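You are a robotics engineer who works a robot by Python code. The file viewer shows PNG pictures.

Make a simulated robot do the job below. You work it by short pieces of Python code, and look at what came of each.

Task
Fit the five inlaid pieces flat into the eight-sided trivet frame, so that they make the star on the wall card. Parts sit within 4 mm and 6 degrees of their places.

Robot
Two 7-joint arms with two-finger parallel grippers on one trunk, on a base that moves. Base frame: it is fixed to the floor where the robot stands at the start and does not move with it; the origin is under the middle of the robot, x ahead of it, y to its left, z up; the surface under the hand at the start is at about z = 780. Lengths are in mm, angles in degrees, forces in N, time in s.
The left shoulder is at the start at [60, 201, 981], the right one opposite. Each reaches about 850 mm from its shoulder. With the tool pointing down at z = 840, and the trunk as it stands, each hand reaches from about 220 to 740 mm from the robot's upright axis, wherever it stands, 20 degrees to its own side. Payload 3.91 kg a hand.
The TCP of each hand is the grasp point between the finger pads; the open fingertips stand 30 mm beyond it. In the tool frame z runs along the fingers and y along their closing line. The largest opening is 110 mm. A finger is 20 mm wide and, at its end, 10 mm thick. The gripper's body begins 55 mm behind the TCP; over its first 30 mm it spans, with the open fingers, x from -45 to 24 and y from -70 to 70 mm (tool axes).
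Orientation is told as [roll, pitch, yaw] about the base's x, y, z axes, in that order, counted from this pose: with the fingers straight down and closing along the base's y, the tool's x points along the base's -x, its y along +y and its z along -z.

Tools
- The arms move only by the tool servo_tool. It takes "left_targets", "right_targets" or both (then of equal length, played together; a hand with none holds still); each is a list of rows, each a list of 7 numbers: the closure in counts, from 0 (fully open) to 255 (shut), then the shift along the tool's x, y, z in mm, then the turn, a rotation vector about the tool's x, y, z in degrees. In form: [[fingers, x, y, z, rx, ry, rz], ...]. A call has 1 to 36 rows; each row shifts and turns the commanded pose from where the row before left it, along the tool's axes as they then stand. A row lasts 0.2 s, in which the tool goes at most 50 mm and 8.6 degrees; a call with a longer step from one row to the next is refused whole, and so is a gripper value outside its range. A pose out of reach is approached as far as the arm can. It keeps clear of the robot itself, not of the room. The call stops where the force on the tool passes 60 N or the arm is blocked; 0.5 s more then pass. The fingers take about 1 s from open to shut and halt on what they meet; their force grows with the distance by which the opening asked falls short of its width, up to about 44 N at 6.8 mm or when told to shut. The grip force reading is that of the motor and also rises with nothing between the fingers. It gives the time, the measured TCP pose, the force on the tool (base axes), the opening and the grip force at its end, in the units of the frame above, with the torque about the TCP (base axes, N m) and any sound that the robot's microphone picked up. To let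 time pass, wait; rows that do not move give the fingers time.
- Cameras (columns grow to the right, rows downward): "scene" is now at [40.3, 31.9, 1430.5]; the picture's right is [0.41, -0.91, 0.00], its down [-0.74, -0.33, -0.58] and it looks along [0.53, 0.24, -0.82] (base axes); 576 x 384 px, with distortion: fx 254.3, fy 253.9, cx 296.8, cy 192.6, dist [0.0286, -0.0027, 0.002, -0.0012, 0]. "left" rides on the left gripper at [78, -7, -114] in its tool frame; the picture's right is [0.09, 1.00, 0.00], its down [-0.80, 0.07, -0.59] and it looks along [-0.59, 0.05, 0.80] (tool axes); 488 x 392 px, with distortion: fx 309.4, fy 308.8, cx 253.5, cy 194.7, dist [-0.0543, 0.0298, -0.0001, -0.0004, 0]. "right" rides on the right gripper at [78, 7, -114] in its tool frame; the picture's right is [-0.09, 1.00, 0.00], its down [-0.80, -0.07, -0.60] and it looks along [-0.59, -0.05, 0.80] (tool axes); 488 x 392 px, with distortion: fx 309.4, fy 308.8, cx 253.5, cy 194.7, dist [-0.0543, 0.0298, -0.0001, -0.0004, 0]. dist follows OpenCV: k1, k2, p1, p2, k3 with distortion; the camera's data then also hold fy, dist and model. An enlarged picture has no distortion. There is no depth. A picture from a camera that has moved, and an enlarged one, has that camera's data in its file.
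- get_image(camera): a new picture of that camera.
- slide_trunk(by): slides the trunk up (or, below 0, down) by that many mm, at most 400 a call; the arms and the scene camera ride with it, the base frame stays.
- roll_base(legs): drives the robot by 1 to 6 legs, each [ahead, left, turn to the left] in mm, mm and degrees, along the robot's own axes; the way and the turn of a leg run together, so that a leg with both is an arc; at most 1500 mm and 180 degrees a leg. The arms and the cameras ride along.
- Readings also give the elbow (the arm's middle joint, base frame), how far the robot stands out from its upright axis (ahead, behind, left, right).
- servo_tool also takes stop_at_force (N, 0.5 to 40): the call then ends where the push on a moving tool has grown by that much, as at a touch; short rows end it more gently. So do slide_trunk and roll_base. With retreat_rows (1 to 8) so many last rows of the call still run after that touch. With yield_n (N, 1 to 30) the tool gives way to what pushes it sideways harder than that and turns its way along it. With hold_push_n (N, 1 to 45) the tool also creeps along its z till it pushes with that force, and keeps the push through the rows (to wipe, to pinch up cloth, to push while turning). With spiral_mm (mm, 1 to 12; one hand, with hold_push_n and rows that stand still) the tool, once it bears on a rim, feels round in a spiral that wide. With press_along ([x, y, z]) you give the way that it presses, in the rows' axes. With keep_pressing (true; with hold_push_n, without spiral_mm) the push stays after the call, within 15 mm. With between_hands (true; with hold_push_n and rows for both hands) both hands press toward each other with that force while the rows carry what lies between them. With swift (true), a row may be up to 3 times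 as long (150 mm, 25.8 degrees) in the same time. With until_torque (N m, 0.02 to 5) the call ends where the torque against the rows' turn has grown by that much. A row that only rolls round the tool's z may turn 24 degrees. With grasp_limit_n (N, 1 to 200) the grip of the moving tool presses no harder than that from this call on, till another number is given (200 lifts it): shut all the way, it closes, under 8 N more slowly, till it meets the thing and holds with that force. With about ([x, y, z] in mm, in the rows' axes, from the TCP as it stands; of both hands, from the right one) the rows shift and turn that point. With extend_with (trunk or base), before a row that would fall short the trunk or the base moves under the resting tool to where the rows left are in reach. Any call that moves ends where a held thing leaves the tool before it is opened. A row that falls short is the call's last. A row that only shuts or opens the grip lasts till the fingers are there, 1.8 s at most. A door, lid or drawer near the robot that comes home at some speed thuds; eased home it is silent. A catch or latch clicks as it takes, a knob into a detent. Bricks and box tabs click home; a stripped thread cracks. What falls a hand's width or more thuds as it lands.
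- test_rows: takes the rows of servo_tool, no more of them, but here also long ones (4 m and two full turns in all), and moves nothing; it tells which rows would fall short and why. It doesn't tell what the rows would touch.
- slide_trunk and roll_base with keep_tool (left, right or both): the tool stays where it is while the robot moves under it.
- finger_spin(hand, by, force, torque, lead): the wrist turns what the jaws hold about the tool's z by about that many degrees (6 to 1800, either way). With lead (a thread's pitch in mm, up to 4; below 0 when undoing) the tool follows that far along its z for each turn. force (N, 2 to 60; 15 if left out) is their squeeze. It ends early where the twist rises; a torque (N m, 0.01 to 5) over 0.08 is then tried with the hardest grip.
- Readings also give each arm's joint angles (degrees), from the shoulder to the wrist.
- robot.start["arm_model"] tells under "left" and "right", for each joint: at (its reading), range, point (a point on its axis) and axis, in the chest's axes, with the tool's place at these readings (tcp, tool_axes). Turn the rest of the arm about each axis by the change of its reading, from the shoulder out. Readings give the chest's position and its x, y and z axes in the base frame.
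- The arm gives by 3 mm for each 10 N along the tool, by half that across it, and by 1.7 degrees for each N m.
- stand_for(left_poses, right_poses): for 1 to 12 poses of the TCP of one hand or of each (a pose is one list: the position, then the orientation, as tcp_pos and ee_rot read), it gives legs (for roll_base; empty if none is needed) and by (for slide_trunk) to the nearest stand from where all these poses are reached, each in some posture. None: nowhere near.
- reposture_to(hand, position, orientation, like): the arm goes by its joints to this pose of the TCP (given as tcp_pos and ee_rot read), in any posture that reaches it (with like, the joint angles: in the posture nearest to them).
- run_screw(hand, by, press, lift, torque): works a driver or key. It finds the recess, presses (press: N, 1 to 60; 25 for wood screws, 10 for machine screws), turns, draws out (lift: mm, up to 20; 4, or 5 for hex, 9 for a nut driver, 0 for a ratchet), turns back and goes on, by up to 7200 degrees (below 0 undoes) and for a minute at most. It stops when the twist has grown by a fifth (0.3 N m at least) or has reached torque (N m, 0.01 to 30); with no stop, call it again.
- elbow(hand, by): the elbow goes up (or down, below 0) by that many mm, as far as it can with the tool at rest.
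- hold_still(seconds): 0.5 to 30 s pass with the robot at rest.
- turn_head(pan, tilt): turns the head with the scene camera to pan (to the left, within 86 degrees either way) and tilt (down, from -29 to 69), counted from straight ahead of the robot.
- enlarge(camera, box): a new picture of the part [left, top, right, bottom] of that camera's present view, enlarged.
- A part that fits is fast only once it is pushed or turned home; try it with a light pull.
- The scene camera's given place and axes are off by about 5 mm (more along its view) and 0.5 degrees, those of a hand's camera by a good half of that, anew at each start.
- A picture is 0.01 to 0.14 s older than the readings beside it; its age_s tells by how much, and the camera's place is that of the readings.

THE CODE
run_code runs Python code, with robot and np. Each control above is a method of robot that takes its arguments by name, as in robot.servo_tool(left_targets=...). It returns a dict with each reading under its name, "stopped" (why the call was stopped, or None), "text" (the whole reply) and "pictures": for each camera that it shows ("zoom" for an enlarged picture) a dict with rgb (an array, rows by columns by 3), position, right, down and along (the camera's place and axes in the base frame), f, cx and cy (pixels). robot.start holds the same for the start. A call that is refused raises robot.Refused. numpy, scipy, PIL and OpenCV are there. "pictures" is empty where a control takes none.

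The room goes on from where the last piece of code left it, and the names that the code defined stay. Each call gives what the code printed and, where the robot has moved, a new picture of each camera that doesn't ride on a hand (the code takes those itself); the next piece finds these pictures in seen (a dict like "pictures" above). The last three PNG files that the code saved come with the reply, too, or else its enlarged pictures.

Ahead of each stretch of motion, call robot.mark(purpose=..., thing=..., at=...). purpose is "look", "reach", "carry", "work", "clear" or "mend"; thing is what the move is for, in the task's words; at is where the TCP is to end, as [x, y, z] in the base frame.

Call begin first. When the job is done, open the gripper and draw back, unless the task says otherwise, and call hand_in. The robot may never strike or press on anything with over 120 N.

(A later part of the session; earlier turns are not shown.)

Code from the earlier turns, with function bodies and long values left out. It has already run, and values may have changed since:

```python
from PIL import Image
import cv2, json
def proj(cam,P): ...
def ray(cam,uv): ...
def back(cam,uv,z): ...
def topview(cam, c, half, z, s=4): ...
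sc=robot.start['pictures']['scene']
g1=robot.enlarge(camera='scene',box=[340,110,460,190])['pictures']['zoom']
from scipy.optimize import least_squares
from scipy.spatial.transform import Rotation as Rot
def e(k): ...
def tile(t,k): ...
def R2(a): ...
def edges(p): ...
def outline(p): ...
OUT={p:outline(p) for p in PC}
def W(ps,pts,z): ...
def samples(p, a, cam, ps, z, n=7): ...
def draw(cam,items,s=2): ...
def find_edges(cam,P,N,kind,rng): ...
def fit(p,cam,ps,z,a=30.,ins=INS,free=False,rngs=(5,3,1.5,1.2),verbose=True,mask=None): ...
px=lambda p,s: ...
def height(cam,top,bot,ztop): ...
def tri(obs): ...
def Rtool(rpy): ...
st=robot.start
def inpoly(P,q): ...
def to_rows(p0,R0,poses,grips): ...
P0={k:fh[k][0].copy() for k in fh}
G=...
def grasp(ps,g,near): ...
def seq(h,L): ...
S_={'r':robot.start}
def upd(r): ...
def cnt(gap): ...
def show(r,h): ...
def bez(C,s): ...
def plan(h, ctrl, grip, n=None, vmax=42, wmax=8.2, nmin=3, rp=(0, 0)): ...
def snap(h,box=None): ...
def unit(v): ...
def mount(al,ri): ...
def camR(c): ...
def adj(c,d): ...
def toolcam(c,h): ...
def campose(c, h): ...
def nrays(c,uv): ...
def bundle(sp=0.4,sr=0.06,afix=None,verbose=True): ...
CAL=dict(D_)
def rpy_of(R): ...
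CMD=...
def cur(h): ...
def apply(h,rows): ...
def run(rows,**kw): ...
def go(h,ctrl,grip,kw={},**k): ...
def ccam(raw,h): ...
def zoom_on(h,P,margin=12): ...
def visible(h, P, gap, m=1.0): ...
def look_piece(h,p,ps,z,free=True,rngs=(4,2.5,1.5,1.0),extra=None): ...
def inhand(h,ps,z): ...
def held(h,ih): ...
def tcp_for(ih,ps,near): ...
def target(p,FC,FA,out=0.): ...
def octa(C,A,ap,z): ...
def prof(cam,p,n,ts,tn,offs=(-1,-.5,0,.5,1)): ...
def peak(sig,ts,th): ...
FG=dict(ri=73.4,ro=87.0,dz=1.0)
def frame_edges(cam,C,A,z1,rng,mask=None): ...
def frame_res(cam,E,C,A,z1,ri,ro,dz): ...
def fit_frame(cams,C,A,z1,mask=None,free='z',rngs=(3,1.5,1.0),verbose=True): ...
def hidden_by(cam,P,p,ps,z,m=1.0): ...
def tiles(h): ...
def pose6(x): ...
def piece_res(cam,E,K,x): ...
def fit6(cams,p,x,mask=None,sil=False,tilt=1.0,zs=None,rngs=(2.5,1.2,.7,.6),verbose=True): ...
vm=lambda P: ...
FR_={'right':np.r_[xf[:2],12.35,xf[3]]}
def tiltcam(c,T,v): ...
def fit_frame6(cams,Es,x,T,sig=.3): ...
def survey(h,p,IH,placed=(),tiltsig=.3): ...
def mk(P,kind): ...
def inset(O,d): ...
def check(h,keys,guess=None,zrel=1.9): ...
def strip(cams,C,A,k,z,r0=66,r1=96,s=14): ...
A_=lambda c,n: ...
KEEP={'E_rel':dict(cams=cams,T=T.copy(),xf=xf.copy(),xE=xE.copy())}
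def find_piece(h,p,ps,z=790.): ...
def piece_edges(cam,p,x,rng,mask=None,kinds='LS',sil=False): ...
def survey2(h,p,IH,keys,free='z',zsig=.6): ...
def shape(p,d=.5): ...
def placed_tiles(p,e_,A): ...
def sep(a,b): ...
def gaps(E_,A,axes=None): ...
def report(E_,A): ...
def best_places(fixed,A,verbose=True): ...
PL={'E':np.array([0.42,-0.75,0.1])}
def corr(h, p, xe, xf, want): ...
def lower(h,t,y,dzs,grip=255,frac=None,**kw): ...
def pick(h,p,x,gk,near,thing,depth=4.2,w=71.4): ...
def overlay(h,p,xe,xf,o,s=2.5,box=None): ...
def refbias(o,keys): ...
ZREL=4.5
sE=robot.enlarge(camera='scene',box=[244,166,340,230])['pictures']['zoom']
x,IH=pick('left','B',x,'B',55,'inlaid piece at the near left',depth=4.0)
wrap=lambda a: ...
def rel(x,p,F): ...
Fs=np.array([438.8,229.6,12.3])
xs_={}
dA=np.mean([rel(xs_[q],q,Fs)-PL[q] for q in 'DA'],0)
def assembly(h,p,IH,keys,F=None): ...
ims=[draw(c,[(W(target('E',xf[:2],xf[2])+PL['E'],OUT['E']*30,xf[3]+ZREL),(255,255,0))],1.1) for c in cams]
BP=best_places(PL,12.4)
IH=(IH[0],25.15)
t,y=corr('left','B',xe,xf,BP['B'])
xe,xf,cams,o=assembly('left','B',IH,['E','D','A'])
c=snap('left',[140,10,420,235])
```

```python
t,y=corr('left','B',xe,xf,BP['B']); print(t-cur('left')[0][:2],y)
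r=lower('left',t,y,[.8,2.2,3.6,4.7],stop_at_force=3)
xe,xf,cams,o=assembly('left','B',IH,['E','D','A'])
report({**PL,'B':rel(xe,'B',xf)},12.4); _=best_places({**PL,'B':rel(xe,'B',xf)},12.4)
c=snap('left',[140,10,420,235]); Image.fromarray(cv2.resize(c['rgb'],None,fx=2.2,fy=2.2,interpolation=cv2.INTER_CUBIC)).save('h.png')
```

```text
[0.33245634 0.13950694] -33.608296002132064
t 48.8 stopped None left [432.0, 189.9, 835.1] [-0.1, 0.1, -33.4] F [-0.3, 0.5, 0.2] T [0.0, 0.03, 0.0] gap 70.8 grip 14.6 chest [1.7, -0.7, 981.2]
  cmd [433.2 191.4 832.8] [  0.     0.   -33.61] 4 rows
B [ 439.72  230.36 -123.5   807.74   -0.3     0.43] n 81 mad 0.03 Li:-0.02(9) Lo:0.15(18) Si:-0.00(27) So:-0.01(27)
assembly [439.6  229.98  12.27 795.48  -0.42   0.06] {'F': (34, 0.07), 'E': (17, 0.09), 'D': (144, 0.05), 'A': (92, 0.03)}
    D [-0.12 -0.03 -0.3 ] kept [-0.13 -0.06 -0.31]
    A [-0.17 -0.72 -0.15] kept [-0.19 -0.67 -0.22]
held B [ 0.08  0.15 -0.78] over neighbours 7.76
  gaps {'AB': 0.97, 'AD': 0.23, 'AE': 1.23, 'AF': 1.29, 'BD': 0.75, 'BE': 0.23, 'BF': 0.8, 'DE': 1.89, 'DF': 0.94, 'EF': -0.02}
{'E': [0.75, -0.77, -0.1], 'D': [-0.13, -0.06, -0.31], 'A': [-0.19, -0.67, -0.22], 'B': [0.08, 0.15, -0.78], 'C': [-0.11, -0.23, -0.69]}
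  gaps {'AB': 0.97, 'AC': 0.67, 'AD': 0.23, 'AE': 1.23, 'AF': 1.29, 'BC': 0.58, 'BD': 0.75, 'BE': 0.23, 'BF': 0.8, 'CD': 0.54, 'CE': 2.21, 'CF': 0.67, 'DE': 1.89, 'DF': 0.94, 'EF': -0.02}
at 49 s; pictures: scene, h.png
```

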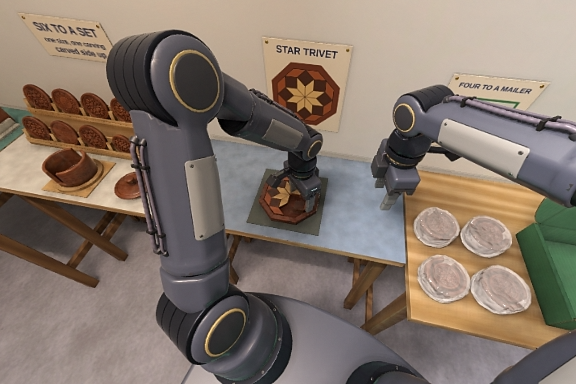

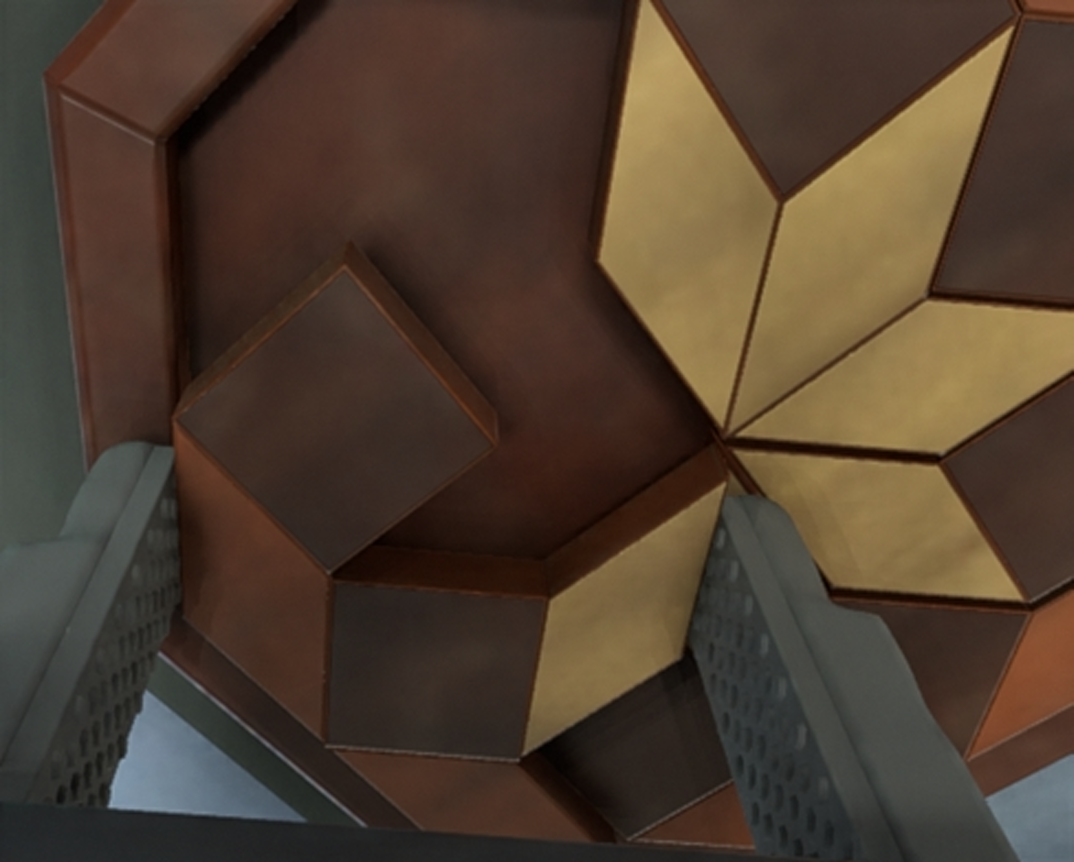

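```python
robot.mark(purpose='clear',thing='fourth inlaid piece in the trivet frame',at=list(cur('left')[0]))
r=run({'left':[[cnt(80),0,0,0,0,0,0],[cnt(80),0,0,0,0,0,0]]})
PL['B']=rel(xe,'B',xf)
_,xf,cams,o=assembly('left',None,None,['E','D','A'])
xb,_=fit6(cams,'B',np.r_[target('B',xf[:2],xf[2])+PL['B'],xf[3]+ZREL,0,0],lambda P:visible('left',P,80,.5),tilt=2,zs=3)
print('B',rel(xb,'B',xf).round(2),'over neighbours',round(xb[3]-xf[3]-ZREL,2))
c=snap('left',[140,10,420,235]); Image.fromarray(cv2.resize(c['rgb'],None,fx=2.2,fy=2.2,interpolation=cv2.INTER_CUBIC)).save('h.png')
```

```text
t 49.8 stopped None left [431.9, 189.8, 835.4] [-0.2, 0.2, -33.4] F [-0.3, -0.2, -0.7] T [0.02, 0.01, -0.01] gap 79.8 grip 0.1 chest [1.7, -0.7, 981.2]
  cmd [433.2 191.4 832.8] [  0.     0.   -33.61] 2 rows
assembly [439.7  230.22  12.31 795.47  -0.41   0.03] {'F': (47, 0.11), 'E': (50, 0.09), 'D': (144, 0.04), 'A': (92, 0.03)}
    E [ 0.72 -0.61 -0.14] kept [ 0.75 -0.77 -0.1 ]
    D [-0.14 -0.06 -0.33] kept [-0.13 -0.06 -0.31]
    A [-0.17 -0.73 -0.17] kept [-0.19 -0.67 -0.22]
B [439.66 230.2  236.54 799.93   0.18   0.32] n 109 mad 0.021 Li:-0.03(9) Lo:0.00(39) Si:-0.00(32) So:0.00(29)
B [-0.05 -0.01 -0.77] over neighbours -0.05
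at 50 s; pictures: scene, h.png
```

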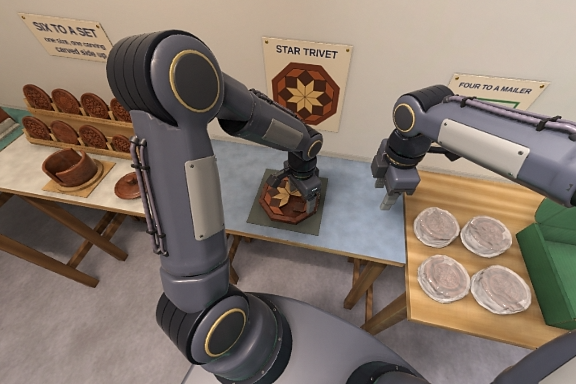

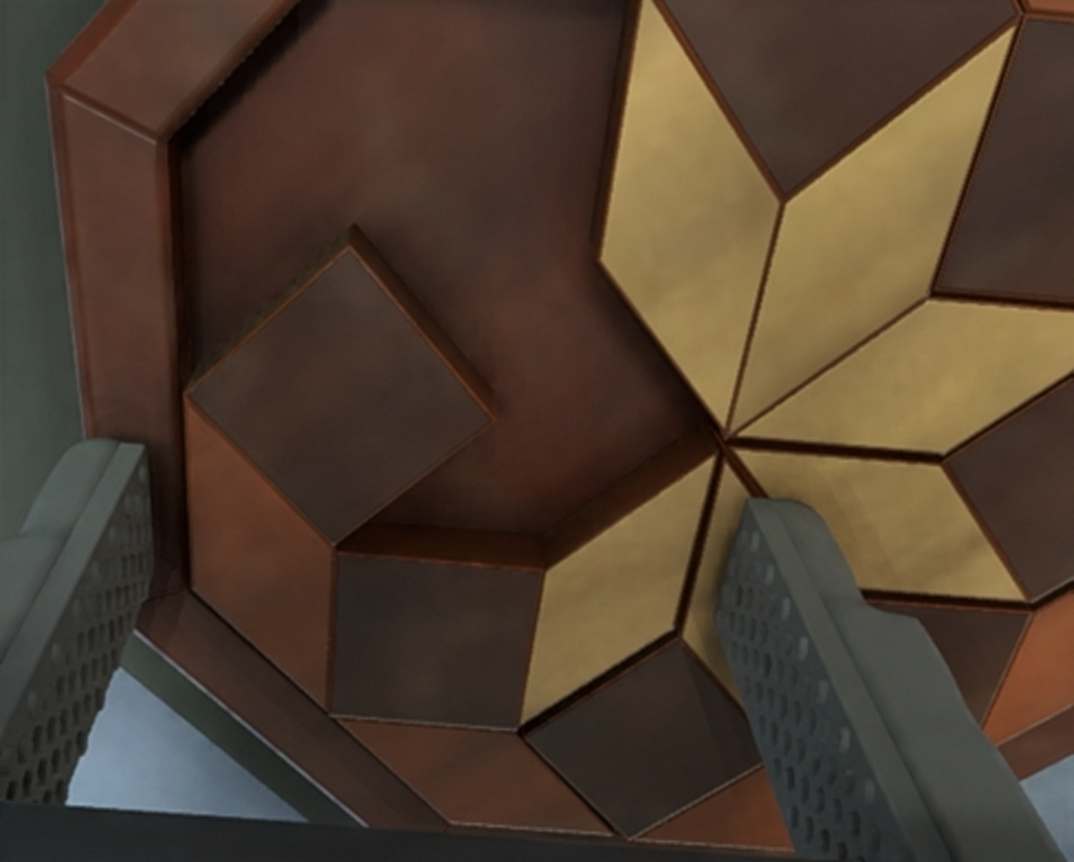

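```python
PL['B']=np.array([0.,0.02,-0.77]); PL['E']=np.array([0.73,-0.7,-0.12])
def scene_zoom(P,w=52):
    s=robot.get_image(camera='scene')['pictures']['scene']; u,v=proj(s,P)[0]
    return robot.enlarge(camera='scene',box=[int(u-w),int(v-w*2/3),int(u+w),int(v+w*2/3)])['pictures']['zoom']
Pc=back(sc,[306,75],950)[0]; refs=[np.array([590,262,790.]),np.array([705,-60,779.]),np.array([330,340,780.])]
V1=[scene_zoom(Pc,75)]+[scene_zoom(P) for P in refs]
robot.mark(purpose='look',thing='wall behind the last inlaid piece',at=list(cur('left')[0]))
r=upd(robot.turn_head(pan=4,tilt=38))
V2=[scene_zoom(Pc,75)]+[scene_zoom(P) for P in refs]
print(V1[0]['position'],V2[0]['position'])
Image.fromarray(np.vstack([np.hstack([v['rgb'] for v in V[:3]]) for V in (V1,V2)])).save('h.png')
```

```text
[  41.    31.  1430.5] [  61.7    6.7 1454.3]
at 51 s; pictures: scene, h.png
```

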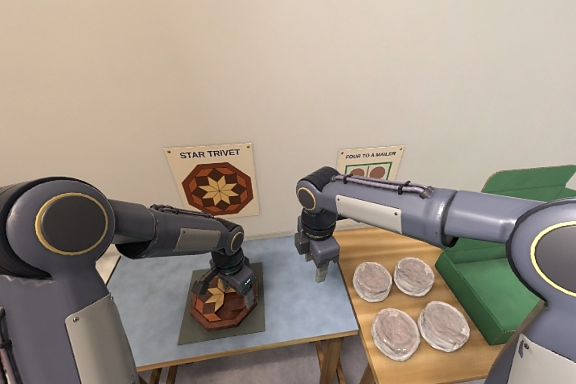

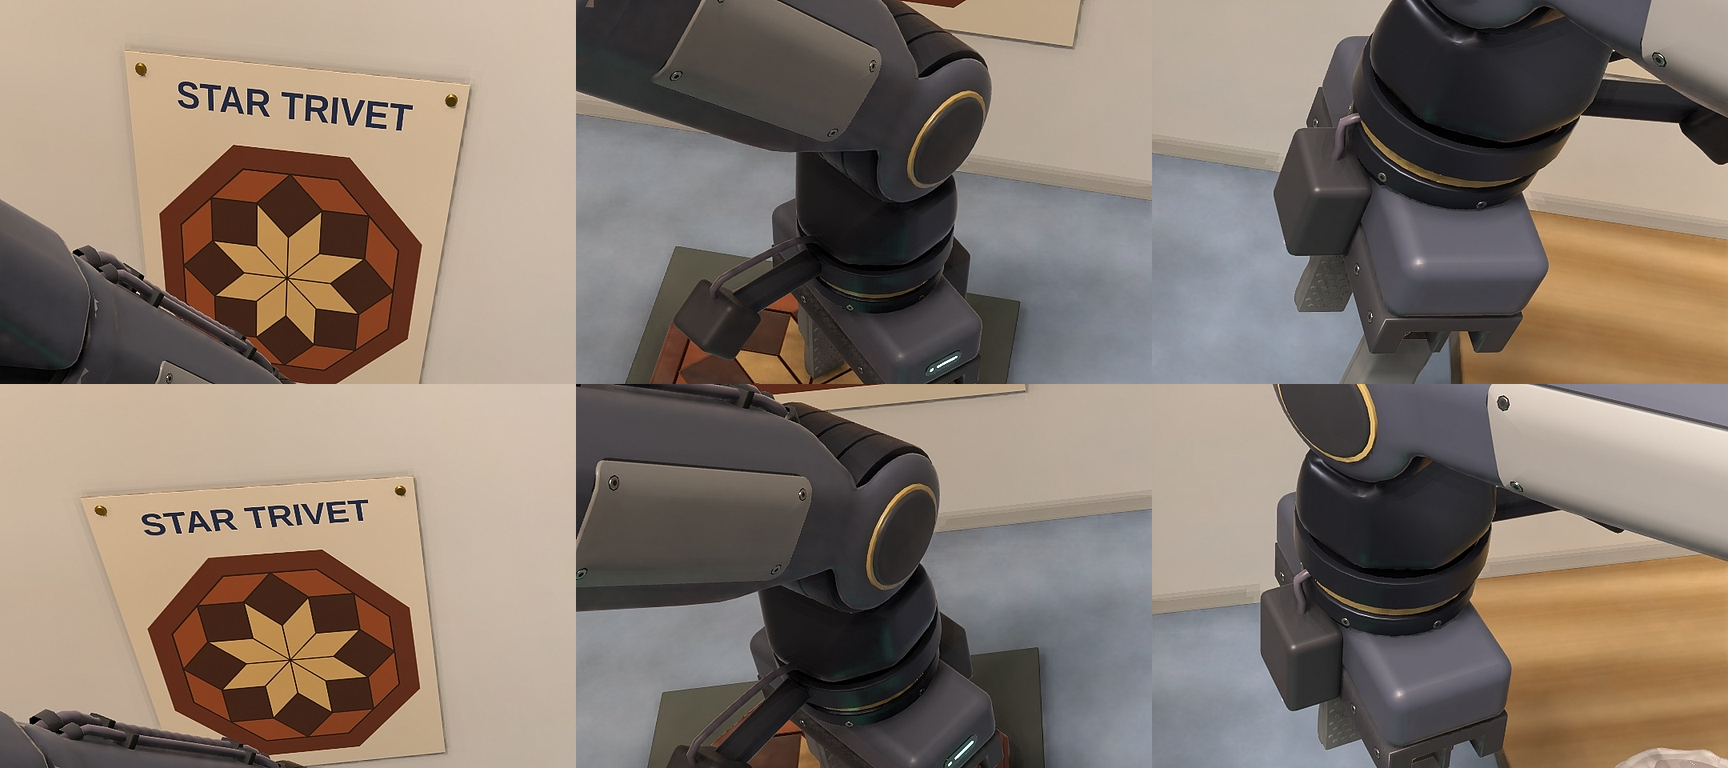

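```python
C1=[adj(v,CAL['scene']) for v in V1]; C2=[adj(v,CAL['scene']) for v in V2]
def sub(c,uv,w=5):
    g=cv2.cvtColor(c['rgb'],cv2.COLOR_RGB2GRAY); return cv2.cornerSubPix(g,np.array([[uv]],np.float32),(w,w),(-1,-1),(3,50,.001))[0,0]
ref=[(sub(C1[1],(100,246)),sub(C2[1],(87,308))),(sub(C1[1],(444,301)),sub(C2[1],(463,264)))]
Pr=[back(C1[1],a,780.5)[0] for a,b_ in ref]; print(ref,Pr)
s=least_squares(lambda d:np.r_[np.concatenate([proj(adj(C2[1],np.r_[0,0,0,d]),P)[0]-b_ for P,(a,b_) in zip(Pr,ref)])/.3,d/.1],np.zeros(3)); print(s.x,s.fun.round(1))
nw=np.array([np.cos(np.radians(12.3)),np.sin(np.radians(12.3)),0])
for d in (np.zeros(3),s.x):
    for i,a,b_ in ((0,(287,278),(291,276)),(0,(291,174),(278,188)),(0,(350,157),(321,165)),(0,(234,145),(208,173)),(1,(498,47),(449,7))):
        P=tri([(C1[i],sub(C1[i],a)),(adj(C2[i],np.r_[0,0,0,d]),sub(C2[i],b_,4))]); print(P.round(0),round(P@nw,1))
print('table edge',np.array([705.5,-59.6,0])@nw)
for k in ('C','C2'):
    g,y=grasp(P0['C'],G[k],0); print(k,g,y,g@nw[:2])
```

```text
[(array([ 99.33043, 245.58585], dtype=float32), array([ 86.17642, 307.90912], dtype=float32)), (array([443.64227, 301.07526], dtype=float32), array([461.3709, 262.569 ], dtype=float32))] [array([517.16287542, 353.21899165, 780.5       ]), array([561.30285881, 148.27886032, 780.5       ])]
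[-0.02789334  0.03679275  0.05604736] [-0.3 -0.3  0.3  0.3 -0.3  0.4  0.6]
[648. 274. 992.] 691.0
[ 703.  294. 1037.] 750.1
[ 658.  236. 1086.] 693.6
[ 638.  311. 1088.] 689.4
[670. 166. 880.] 690.3
[651. 275. 989.] 694.3
[ 705.  295. 1036.] 752.0
[ 662.  237. 1084.] 697.1
[ 642.  313. 1086.] 693.8
[671. 166. 879.] 691.5
table edge 676.6090417420899
C [588.07714264 260.96487445] 37.128809241221404 630.1716176512404
C2 [588.07714264 260.96487445] -7.871190758778596 630.1716176512404
at 51 s; pictures: none, as the robot has not moved
```

```python
def boxlines(T,R,xr,yr,zr):
    L=[]
    for z in zr: L.append(np.array([[xr[0],yr[0],z],[xr[1],yr[0],z],[xr[1],yr[1],z],[xr[0],yr[1],z]])@R.T+T)
    return L
def circ(T,R,r,z): a=np.linspace(0,2*np.pi,40); return np.c_[r*np.cos(a),r*np.sin(a),np.full(40,z)]@R.T+T
ims=[]
for h in ('left','right'):
    T=np.array(S_['r'][h+'_tcp_pos']); R=Rtool(S_['r'][h+'_ee_rot'])
    c=adj(scene_zoom(T+[0,0,110],78),CAL['scene'])
    it=[(L,(0,255,0)) for L in boxlines(T,R,(-45,24),(-70,70),(-55,))]+[(L,(255,255,0)) for L in boxlines(T,R,(-30,30),(-60,60),(-110,))]+[(circ(T,R,45,-135),(0,255,255))]
    ims.append(draw(c,it,2.6)[:,350:1150]); KEEP[h+'_grip']=(c,T,R)
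Image.fromarray(np.hstack(ims)).save('h.png')
ims=[]
for c,h in ((g2_,h_) for g2_,h_ in ((robot.start and None,None),) if False): pass
T=np.array(st['right_tcp_pos']); R=Rtool(st['right_ee_rot'])
it=[(L,(0,255,0)) for L in boxlines(T,R,(-45,24),(-70,70),(-55,))]+[(L,(255,255,0)) for L in boxlines(T,R,(-30,30),(-60,60),(-110,))]+[(circ(T,R,45,-135),(0,255,255))]
Image.fromarray(draw(adj(g1,CAL['scene']),it,2.2)).save('h2.png')
```

```text
at 51 s; pictures: h.png, h2.png
```

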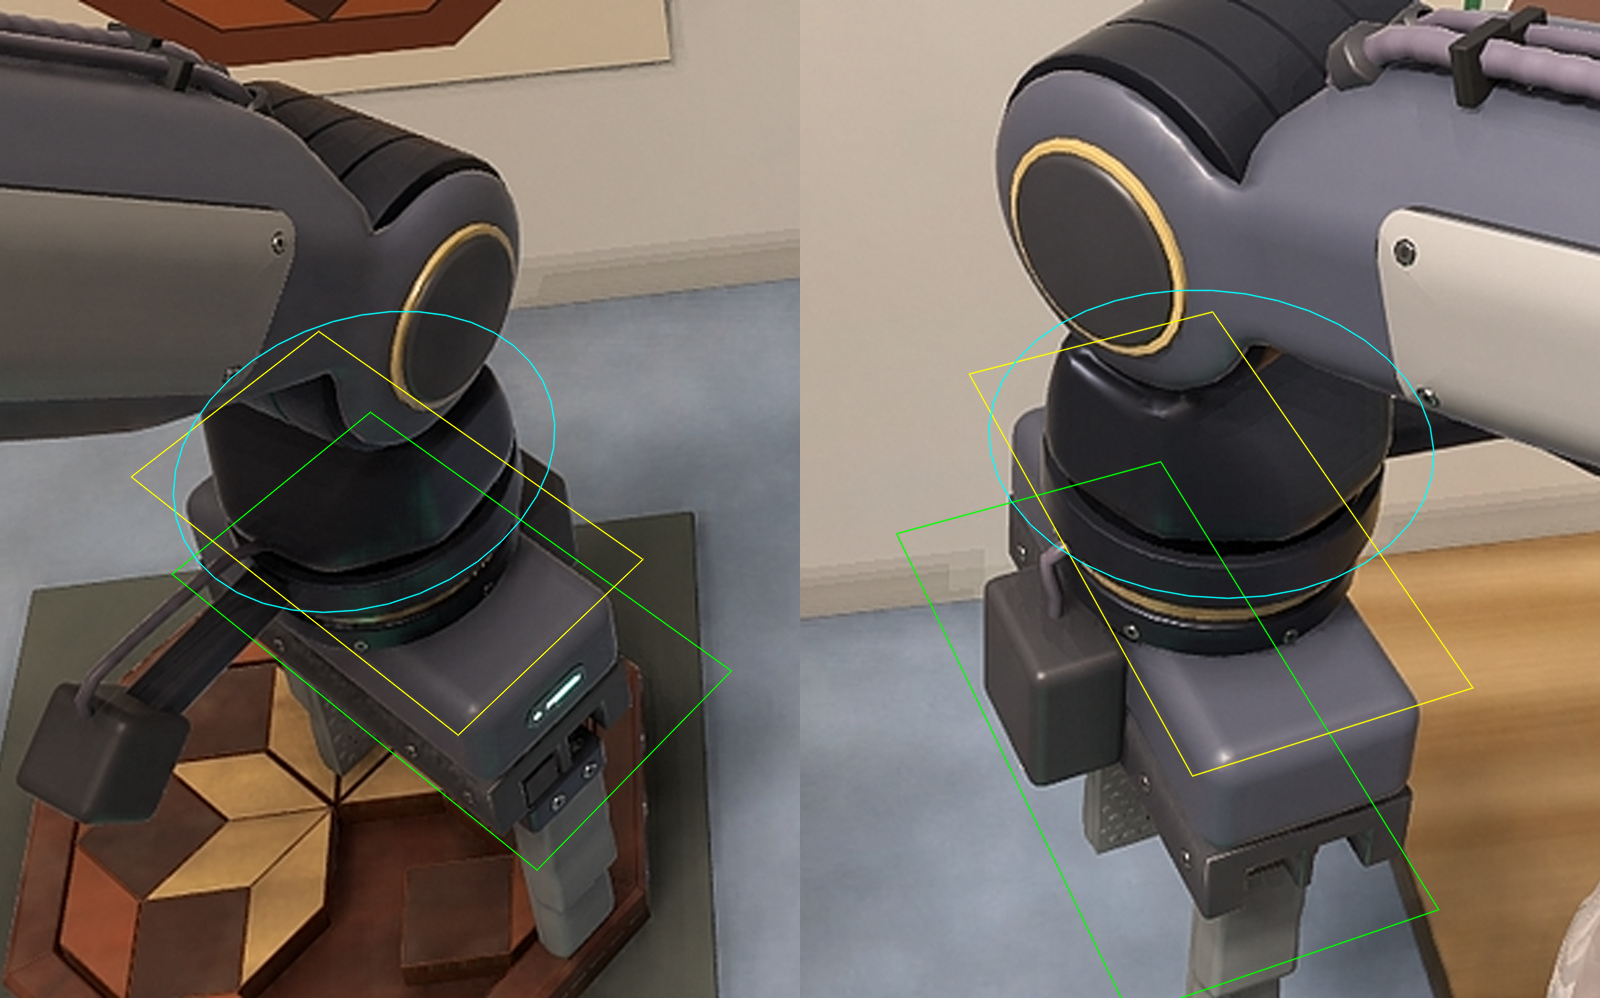

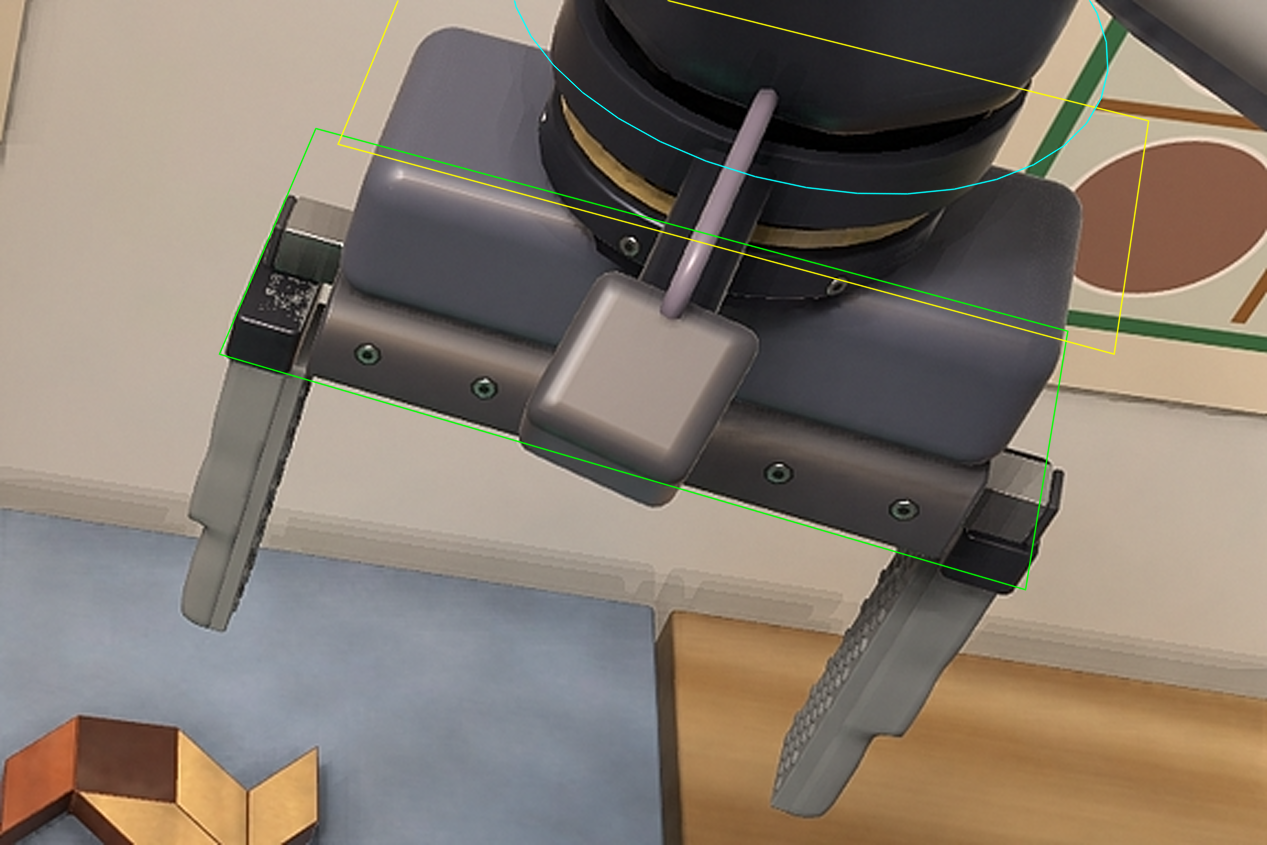

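```python
print(S_['r']['left_joint angles'])
T,rpy=cur('left'); g,y=grasp(P0['C'],G['C2'],-8); print(g,y)
robot.mark(purpose='reach',thing='last inlaid piece, behind the frame',at=[g[0],g[1],816])
r=go('left',[[T[0],T[1],T[2]+35,rpy[2]],[T[0],T[1],T[2]+50,rpy[2]],[g[0]-2,g[1],895,y],[g[0]-2,g[1],843,y]],lambda u:cnt(80) if u<.3 else cnt(85),vmax=30)
raw=snap('left'); print(campose(raw,'left')[0],rpy_of(campose(raw,'left')[1]))
x,c,raw,f=find_piece('left','C',P0['C'])
Image.fromarray(draw(ccam(snap('left'),'left'),[(W(x[:3],OUT['C']*30,x[3]),(0,255,0))],2)).save('h.png')
sE=scene_zoom(np.array([520,250,860.]),75)
Image.fromarray(cv2.resize(sE['rgb'],None,fx=2.2,fy=2.2,interpolation=cv2.INTER_CUBIC)).save('h2.png')
```

```text
[-10.4, 30.7, -7.1, 109.7, -23.8, 44.0, -11.3]
[588.07714264 260.96487445] -7.871190758778596
t 53.4 stopped None left [586.9, 261.2, 843.8] [-0.1, 0.2, -7.9] F [-0.1, -0.1, 0.7] T [-0.01, -0.04, 0.03] gap 84.6 grip 0.1 chest [2.9, 0.9, 979.5]
  cmd [586.1 261.  843. ] [ 0.    0.   -7.87] 10 rows
[584.85741281 259.14875796 844.25293787] [-0.08821723  0.17405128 -7.85431353]
C pose [554.47 281.42 -53.13] a 30.0 z(a=30) 790.0 n 63 mad 0.07 in 1.0 [np.float64(-0.05), np.float64(-0.1), np.float64(0.04)]
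C [554.73 281.3  -52.89 789.39   0.02   0.13] n 117 mad 0.04 Li:-0.08(27) Lo:0.01(45) Si:0.19(9) So:0.01(9) sil:-0.01(27)
at 53 s; pictures: scene, h.png, h2.png
```

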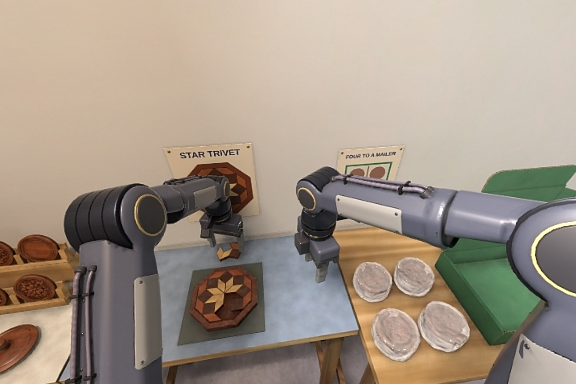

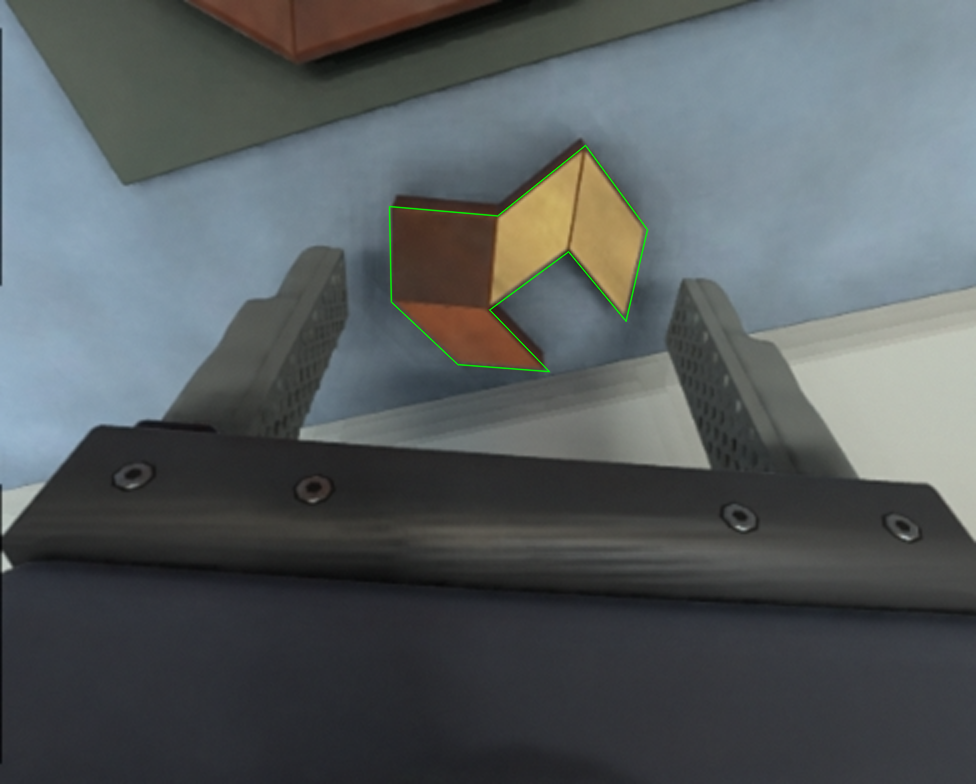

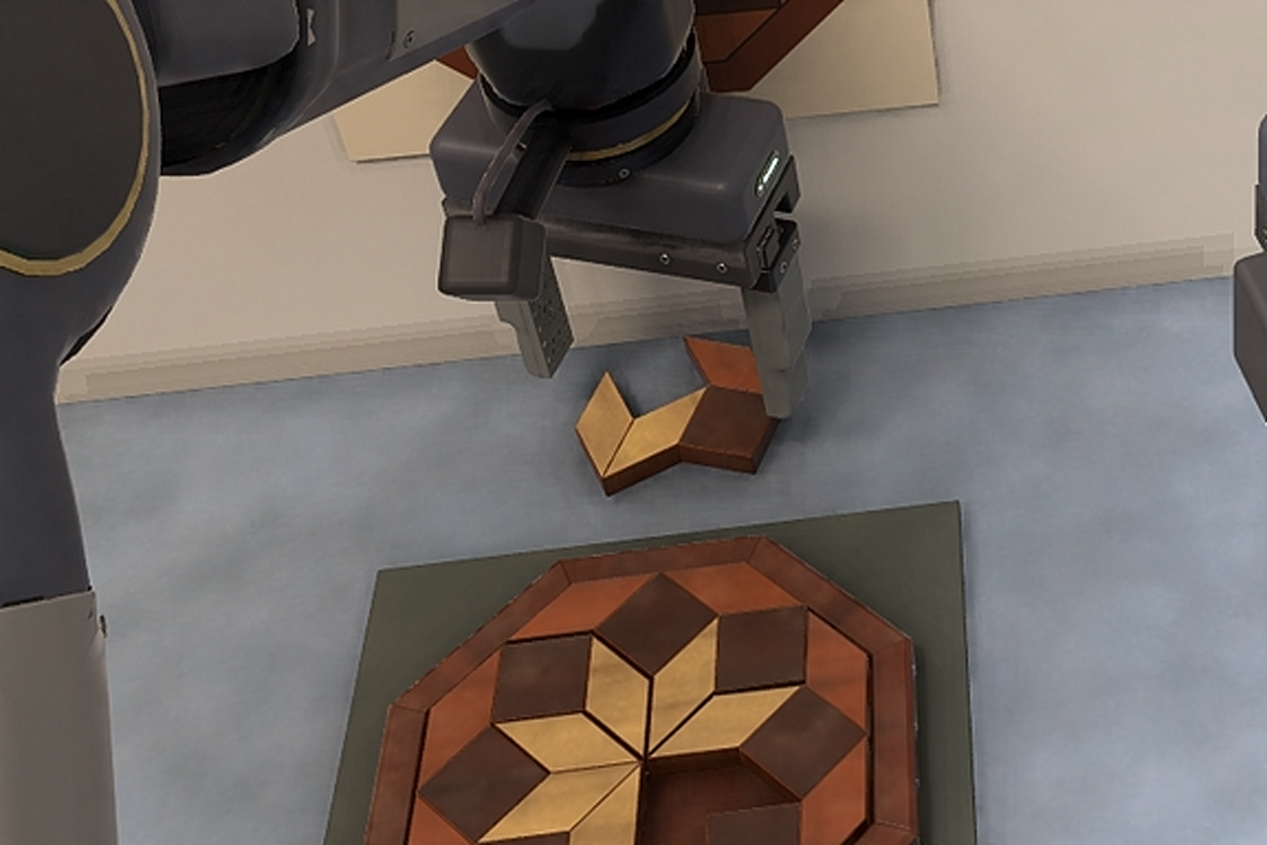

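```python
x,IH=pick('left','C',x,'C2',-8,'last inlaid piece, behind the frame',depth=3.9)
if IH is not None and 69<S_['r']['left_finger_gap']<72:
    BP=best_places(PL,12.4); F=FR_['left']=np.array([439.5,230.1,12.35,795.5])
    t,y=tcp_for(IH,target('C',F[:2],F[2])+BP['C'],-123); print(t,y)
    T,rpy=cur('left')
    rows=plan('left',[[T[0],T[1],892,rpy[2]],[t[0],t[1],895,y],[t[0],t[1],842,y]],255,vmax=36)
    tt=robot.test_rows(left_targets=rows)['text']; print(tt)
    if 'every row is in reach' in tt:
        robot.mark(purpose='carry',thing='last inlaid piece into the trivet frame',at=[t[0],t[1],833])
        r=run({'left':rows})
        raw=snap('left'); print(campose(raw,'left')[0],rpy_of(campose(raw,'left')[1]))
        xe,xf,cams,o=assembly('left','C',IH,['E','D','A','B'])
        overlay('left','C',xe,xf,o)
```

```text
t 54.8 stopped None left [587.1, 260.7, 817.2] [-0.2, -0.2, -8.0] F [-0.3, -0.4, -0.3] T [0.0, 0.0, 0.0] gap 83.7 grip 0.1 chest [2.8, 0.9, 979.5]
  cmd [588.5 261.5 815.5] [ 0.    0.   -7.89] 4 rows
C pose [554.79 282.25 -53.18] a 30.0 z(a=30) 789.4 n 63 mad 0.05 in 1.0 [np.float64(-0.05), np.float64(-0.08), np.float64(0.03)]
C [554.98 282.11 -52.95 789.    -0.01   0.22] n 117 mad 0.033 Li:-0.08(27) Lo:0.02(45) Si:0.06(9) So:0.01(9) sil:-0.01(27)
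off [0.13 0.81] -0.05 depth 3.51
t 56.2 stopped None left [586.7, 260.5, 817.9] [-0.2, 0.0, -7.9] F [-0.4, 0.2, -0.1] T [-0.01, -0.02, -0.02] gap 70.9 grip 16.4 chest [2.8, 0.9, 979.5]
  cmd [588.5 261.5 815.5] [ 0.    0.   -7.89] 1 rows
C pose [555.14 281.21 -52.92] a 30.0 z(a=30) 789.0 n 49 mad 0.06 in 1.0 [np.float64(-0.0), np.float64(-0.07), np.float64(0.05)]
C [555.29 281.19 -52.85 788.64   0.2    0.04] n 99 mad 0.029 Li:-0.07(27) Lo:0.02(36) Si:0.07(9) So:-0.00(9) sil:-0.01(18)
in hand (array([-35.63457525,  14.96705392, -44.95706019]), np.float64(26.85177795106381))
{'E': [0.73, -0.7, -0.12], 'D': [-0.13, -0.06, -0.31], 'A': [-0.19, -0.67, -0.22], 'B': [0.0, 0.02, -0.77], 'C': [-0.12, -0.28, -0.7]}
  gaps {'AB': 1.08, 'AC': 0.66, 'AD': 0.23, 'AE': 1.17, 'AF': 1.29, 'BC': 0.58, 'BD': 0.64, 'BE': 0.4, 'BF': 0.7, 'CD': 0.58, 'CE': 2.15, 'CF': 0.64, 'DE': 1.81, 'DF': 0.94, 'EF': 0.03}
[407.27010374 208.3053715 ] -123.38954779763537
every row is in reach
t 60.7 stopped None left [403.9, 208.0, 843.4] [-0.2, -0.2, -123.1] F [0.1, 0.1, -1.0] T [0.02, -0.01, -0.01] gap 70.9 grip 16.9 chest [2.3, 0.9, 979.5]
  cmd [407.3 208.3 842. ] [   0.      0.   -123.39] 21 rows
[404.36342352 206.93774941 842.68273186] [  -0.16642369   -0.29461623 -123.27136836]
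C [ 439.38  229.88 -168.33  815.26    0.39    0.08] n 84 mad 0.026 Li:-0.08(27) Lo:0.02(39) Si:-0.00(9) So:-0.01(9)
assembly [439.5  229.14  12.32 795.17   0.16   0.43] {'F': (44, 0.06), 'E': (68, 0.03), 'D': (112, 0.03), 'A': (24, 0.03), 'B': (72, 0.04)}
    E [ 0.7  -0.64 -0.12] kept [ 0.73 -0.7  -0.12]
    D [-0.12 -0.07 -0.28] kept [-0.13 -0.06 -0.31]
    B [ 0.08  0.03 -0.88] kept [ 0.    0.02 -0.77]
held C [-0.38  0.84 -0.65] over neighbours 15.58
at 61 s; pictures: scene, h.png
```

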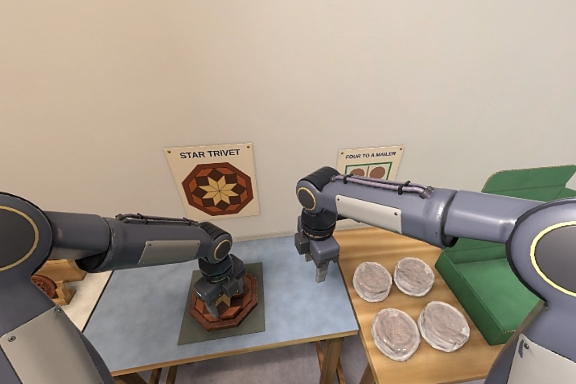

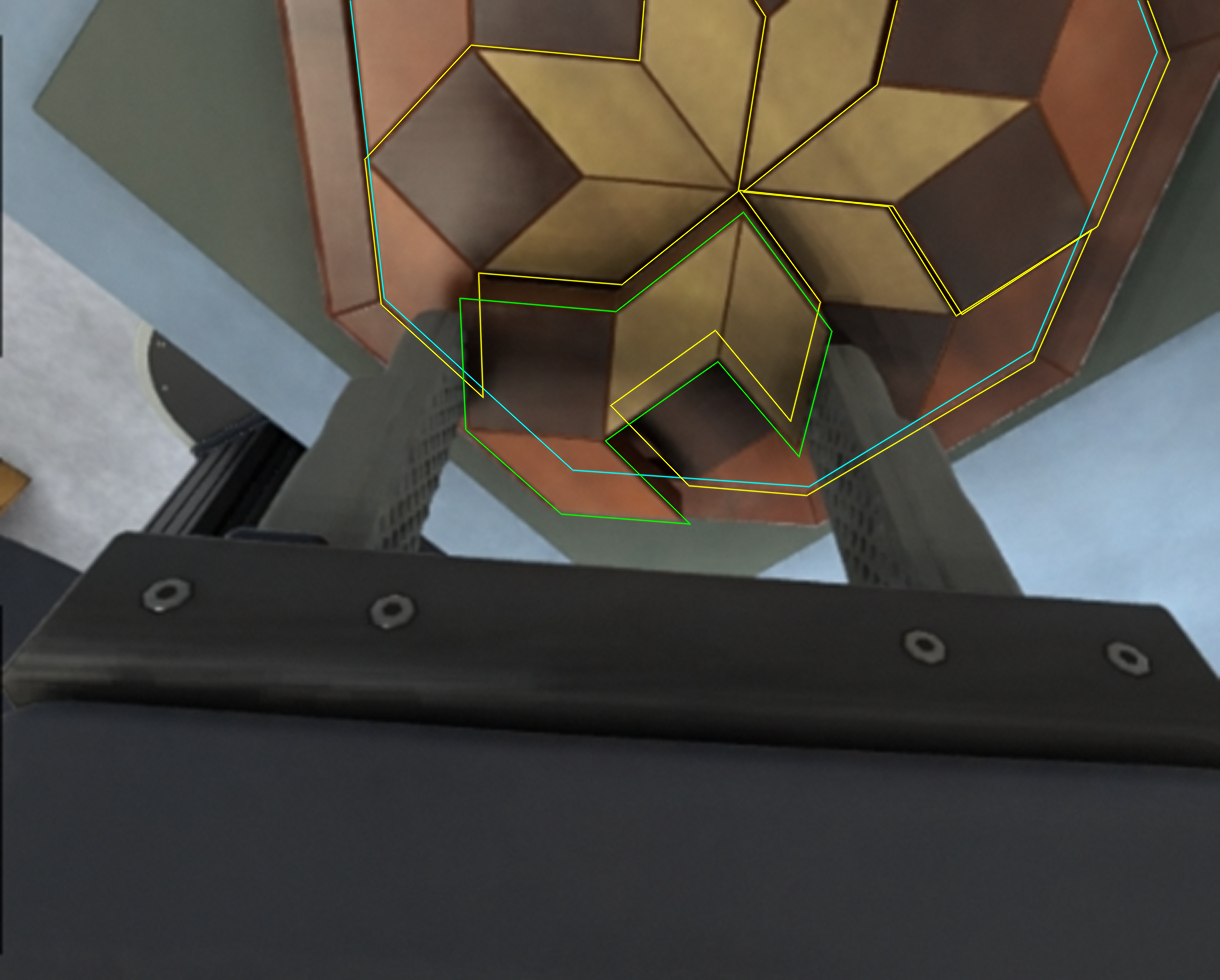

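```python
PL['B']=np.array([0.04,0.03,-0.82]); PL['E']=np.array([0.71,-0.67,-0.12]); BP=best_places(PL,12.4)
IH=(IH[0],26.7)
t,y=corr('left','C',xe,xf,BP['C']); print(t-cur('left')[0][:2],y)
r=lower('left',t,y,[1.0,2.4,3.4],frac=[.6,1,1])
xe,xf,cams,o=assembly('left','C',IH,['E','D','A','B'])
report({**PL,'C':rel(xe,'C',xf)},12.4)
c=snap('left',[130,20,390,229]); Image.fromarray(cv2.resize(c['rgb'],None,fx=2.2,fy=2.2,interpolation=cv2.INTER_CUBIC)).save('h.png')
```

```text
{'E': [0.71, -0.67, -0.12], 'D': [-0.13, -0.06, -0.31], 'A': [-0.19, -0.67, -0.22], 'B': [0.04, 0.03, -0.82], 'C': [-0.12, -0.27, -0.71]}
  gaps {'AB': 1.07, 'AC': 0.66, 'AD': 0.23, 'AE': 1.14, 'AF': 1.29, 'BC': 0.57, 'BD': 0.68, 'BE': 0.45, 'BF': 0.7, 'CD': 0.56, 'CE': 2.12, 'CF': 0.63, 'DE': 1.78, 'DF': 0.94, 'EF': 0.07}
[ 0.24107968 -1.08138313] -123.44133237254947
t 61.7 stopped None left [406.5, 205.3, 839.4] [-0.2, -0.2, -123.1] F [-0.5, -0.3, -0.4] T [-0.03, 0.0, 0.03] gap 70.9 grip 16.1 chest [2.3, 0.9, 979.5]
  cmd [407.5 207.2 838.6] [   0.      0.   -123.44] 3 rows
C [ 439.66  228.78 -168.4   811.89    0.32    0.07] n 81 mad 0.026 Li:-0.07(27) Lo:0.02(36) Si:-0.01(9) So:-0.01(9)
assembly [437.73 229.39  12.19 795.06   0.17   0.35] {'F': (47, 0.07), 'E': (67, 0.03), 'D': (95, 0.04), 'A': (25, 0.02), 'B': (57, 0.03)}
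    E [ 0.7  -0.64 -0.11] kept [ 0.71 -0.67 -0.12]
    D [-0.11 -0.06 -0.28] kept [-0.13 -0.06 -0.31]
    B [ 0.05  0.04 -0.85] kept [ 0.04  0.03 -0.82]
held C [ 1.72 -0.51 -0.59] over neighbours 12.33
  gaps {'AB': 1.07, 'AC': 1.24, 'AD': 0.23, 'AE': 1.14, 'AF': 1.29, 'BC': -0.9, 'BD': 0.68, 'BE': 0.45, 'BF': 0.7, 'CD': 0.12, 'CE': 0.52, 'CF': 1.69, 'DE': 1.78, 'DF': 0.94, 'EF': 0.07}
at 62 s; pictures: scene, h.png
```

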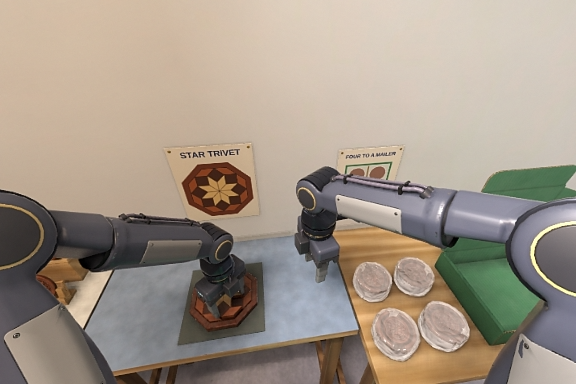

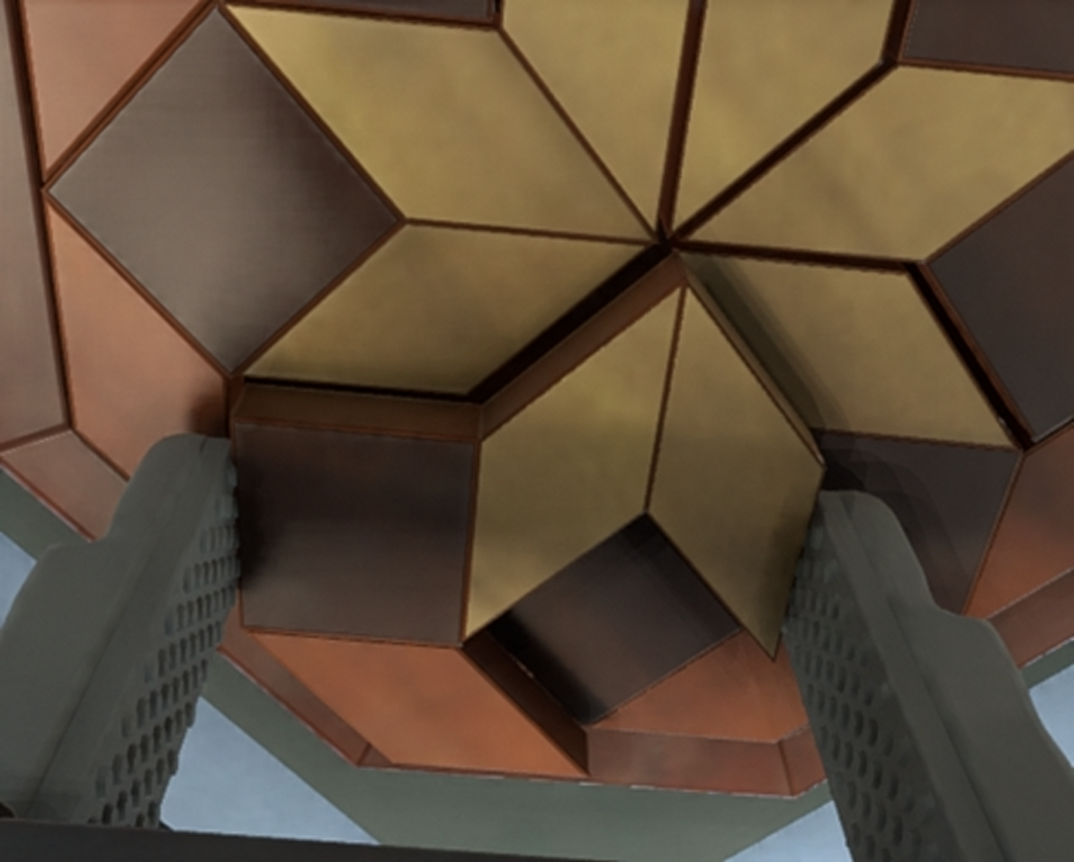

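```python
t,y=corr('left','C',xe,xf,BP['C']); print(t-cur('left')[0][:2],y)
r=lower('left',t,y,[0,0.2],frac=[.6,1],stop_at_force=3)
xe,xf,cams,o=assembly('left','C',IH,['E','D','A','B'])
report({**PL,'C':rel(xe,'C',xf)},12.4)
c=snap('left',[130,20,390,229]); Image.fromarray(cv2.resize(c['rgb'],None,fx=2.2,fy=2.2,interpolation=cv2.INTER_CUBIC)).save('h.png')
```

```text
[-1.88870422  0.29733803] -123.55584770572439
t 62.6 stopped None left [405.1, 206.1, 838.6] [-0.2, -0.3, -123.8] F [-0.8, 0.7, -0.4] T [-0.05, -0.01, 0.03] gap 70.9 grip 16.3 chest [2.3, 0.9, 979.5]
  cmd [405.6 207.5 838.4] [   0.      0.   -123.56] 2 rows
C [ 437.82  229.02 -168.52  811.69    0.33    0.06] n 81 mad 0.024 Li:-0.08(27) Lo:0.02(36) Si:-0.01(9) So:-0.01(9)
assembly [437.13 229.82  12.64 795.32   0.15   0.41] {'F': (47, 0.05), 'E': (69, 0.03), 'D': (113, 0.03), 'A': (23, 0.02), 'B': (56, 0.02)}
    E [ 0.7  -0.63 -0.11] kept [ 0.71 -0.67 -0.12]
    D [-0.11 -0.06 -0.28] kept [-0.13 -0.06 -0.31]
    B [ 0.04  0.05 -0.85] kept [ 0.04  0.03 -0.82]
held C [ 0.45 -0.72 -1.16] over neighbours 11.87
  gaps {'AB': 1.07, 'AC': 1.17, 'AD': 0.23, 'AE': 1.14, 'AF': 1.29, 'BC': 0.25, 'BD': 0.68, 'BE': 0.45, 'BF': 0.7, 'CD': 0.48, 'CE': 1.39, 'CF': 0.85, 'DE': 1.78, 'DF': 0.94, 'EF': 0.07}
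at 63 s; pictures: scene, h.png
```

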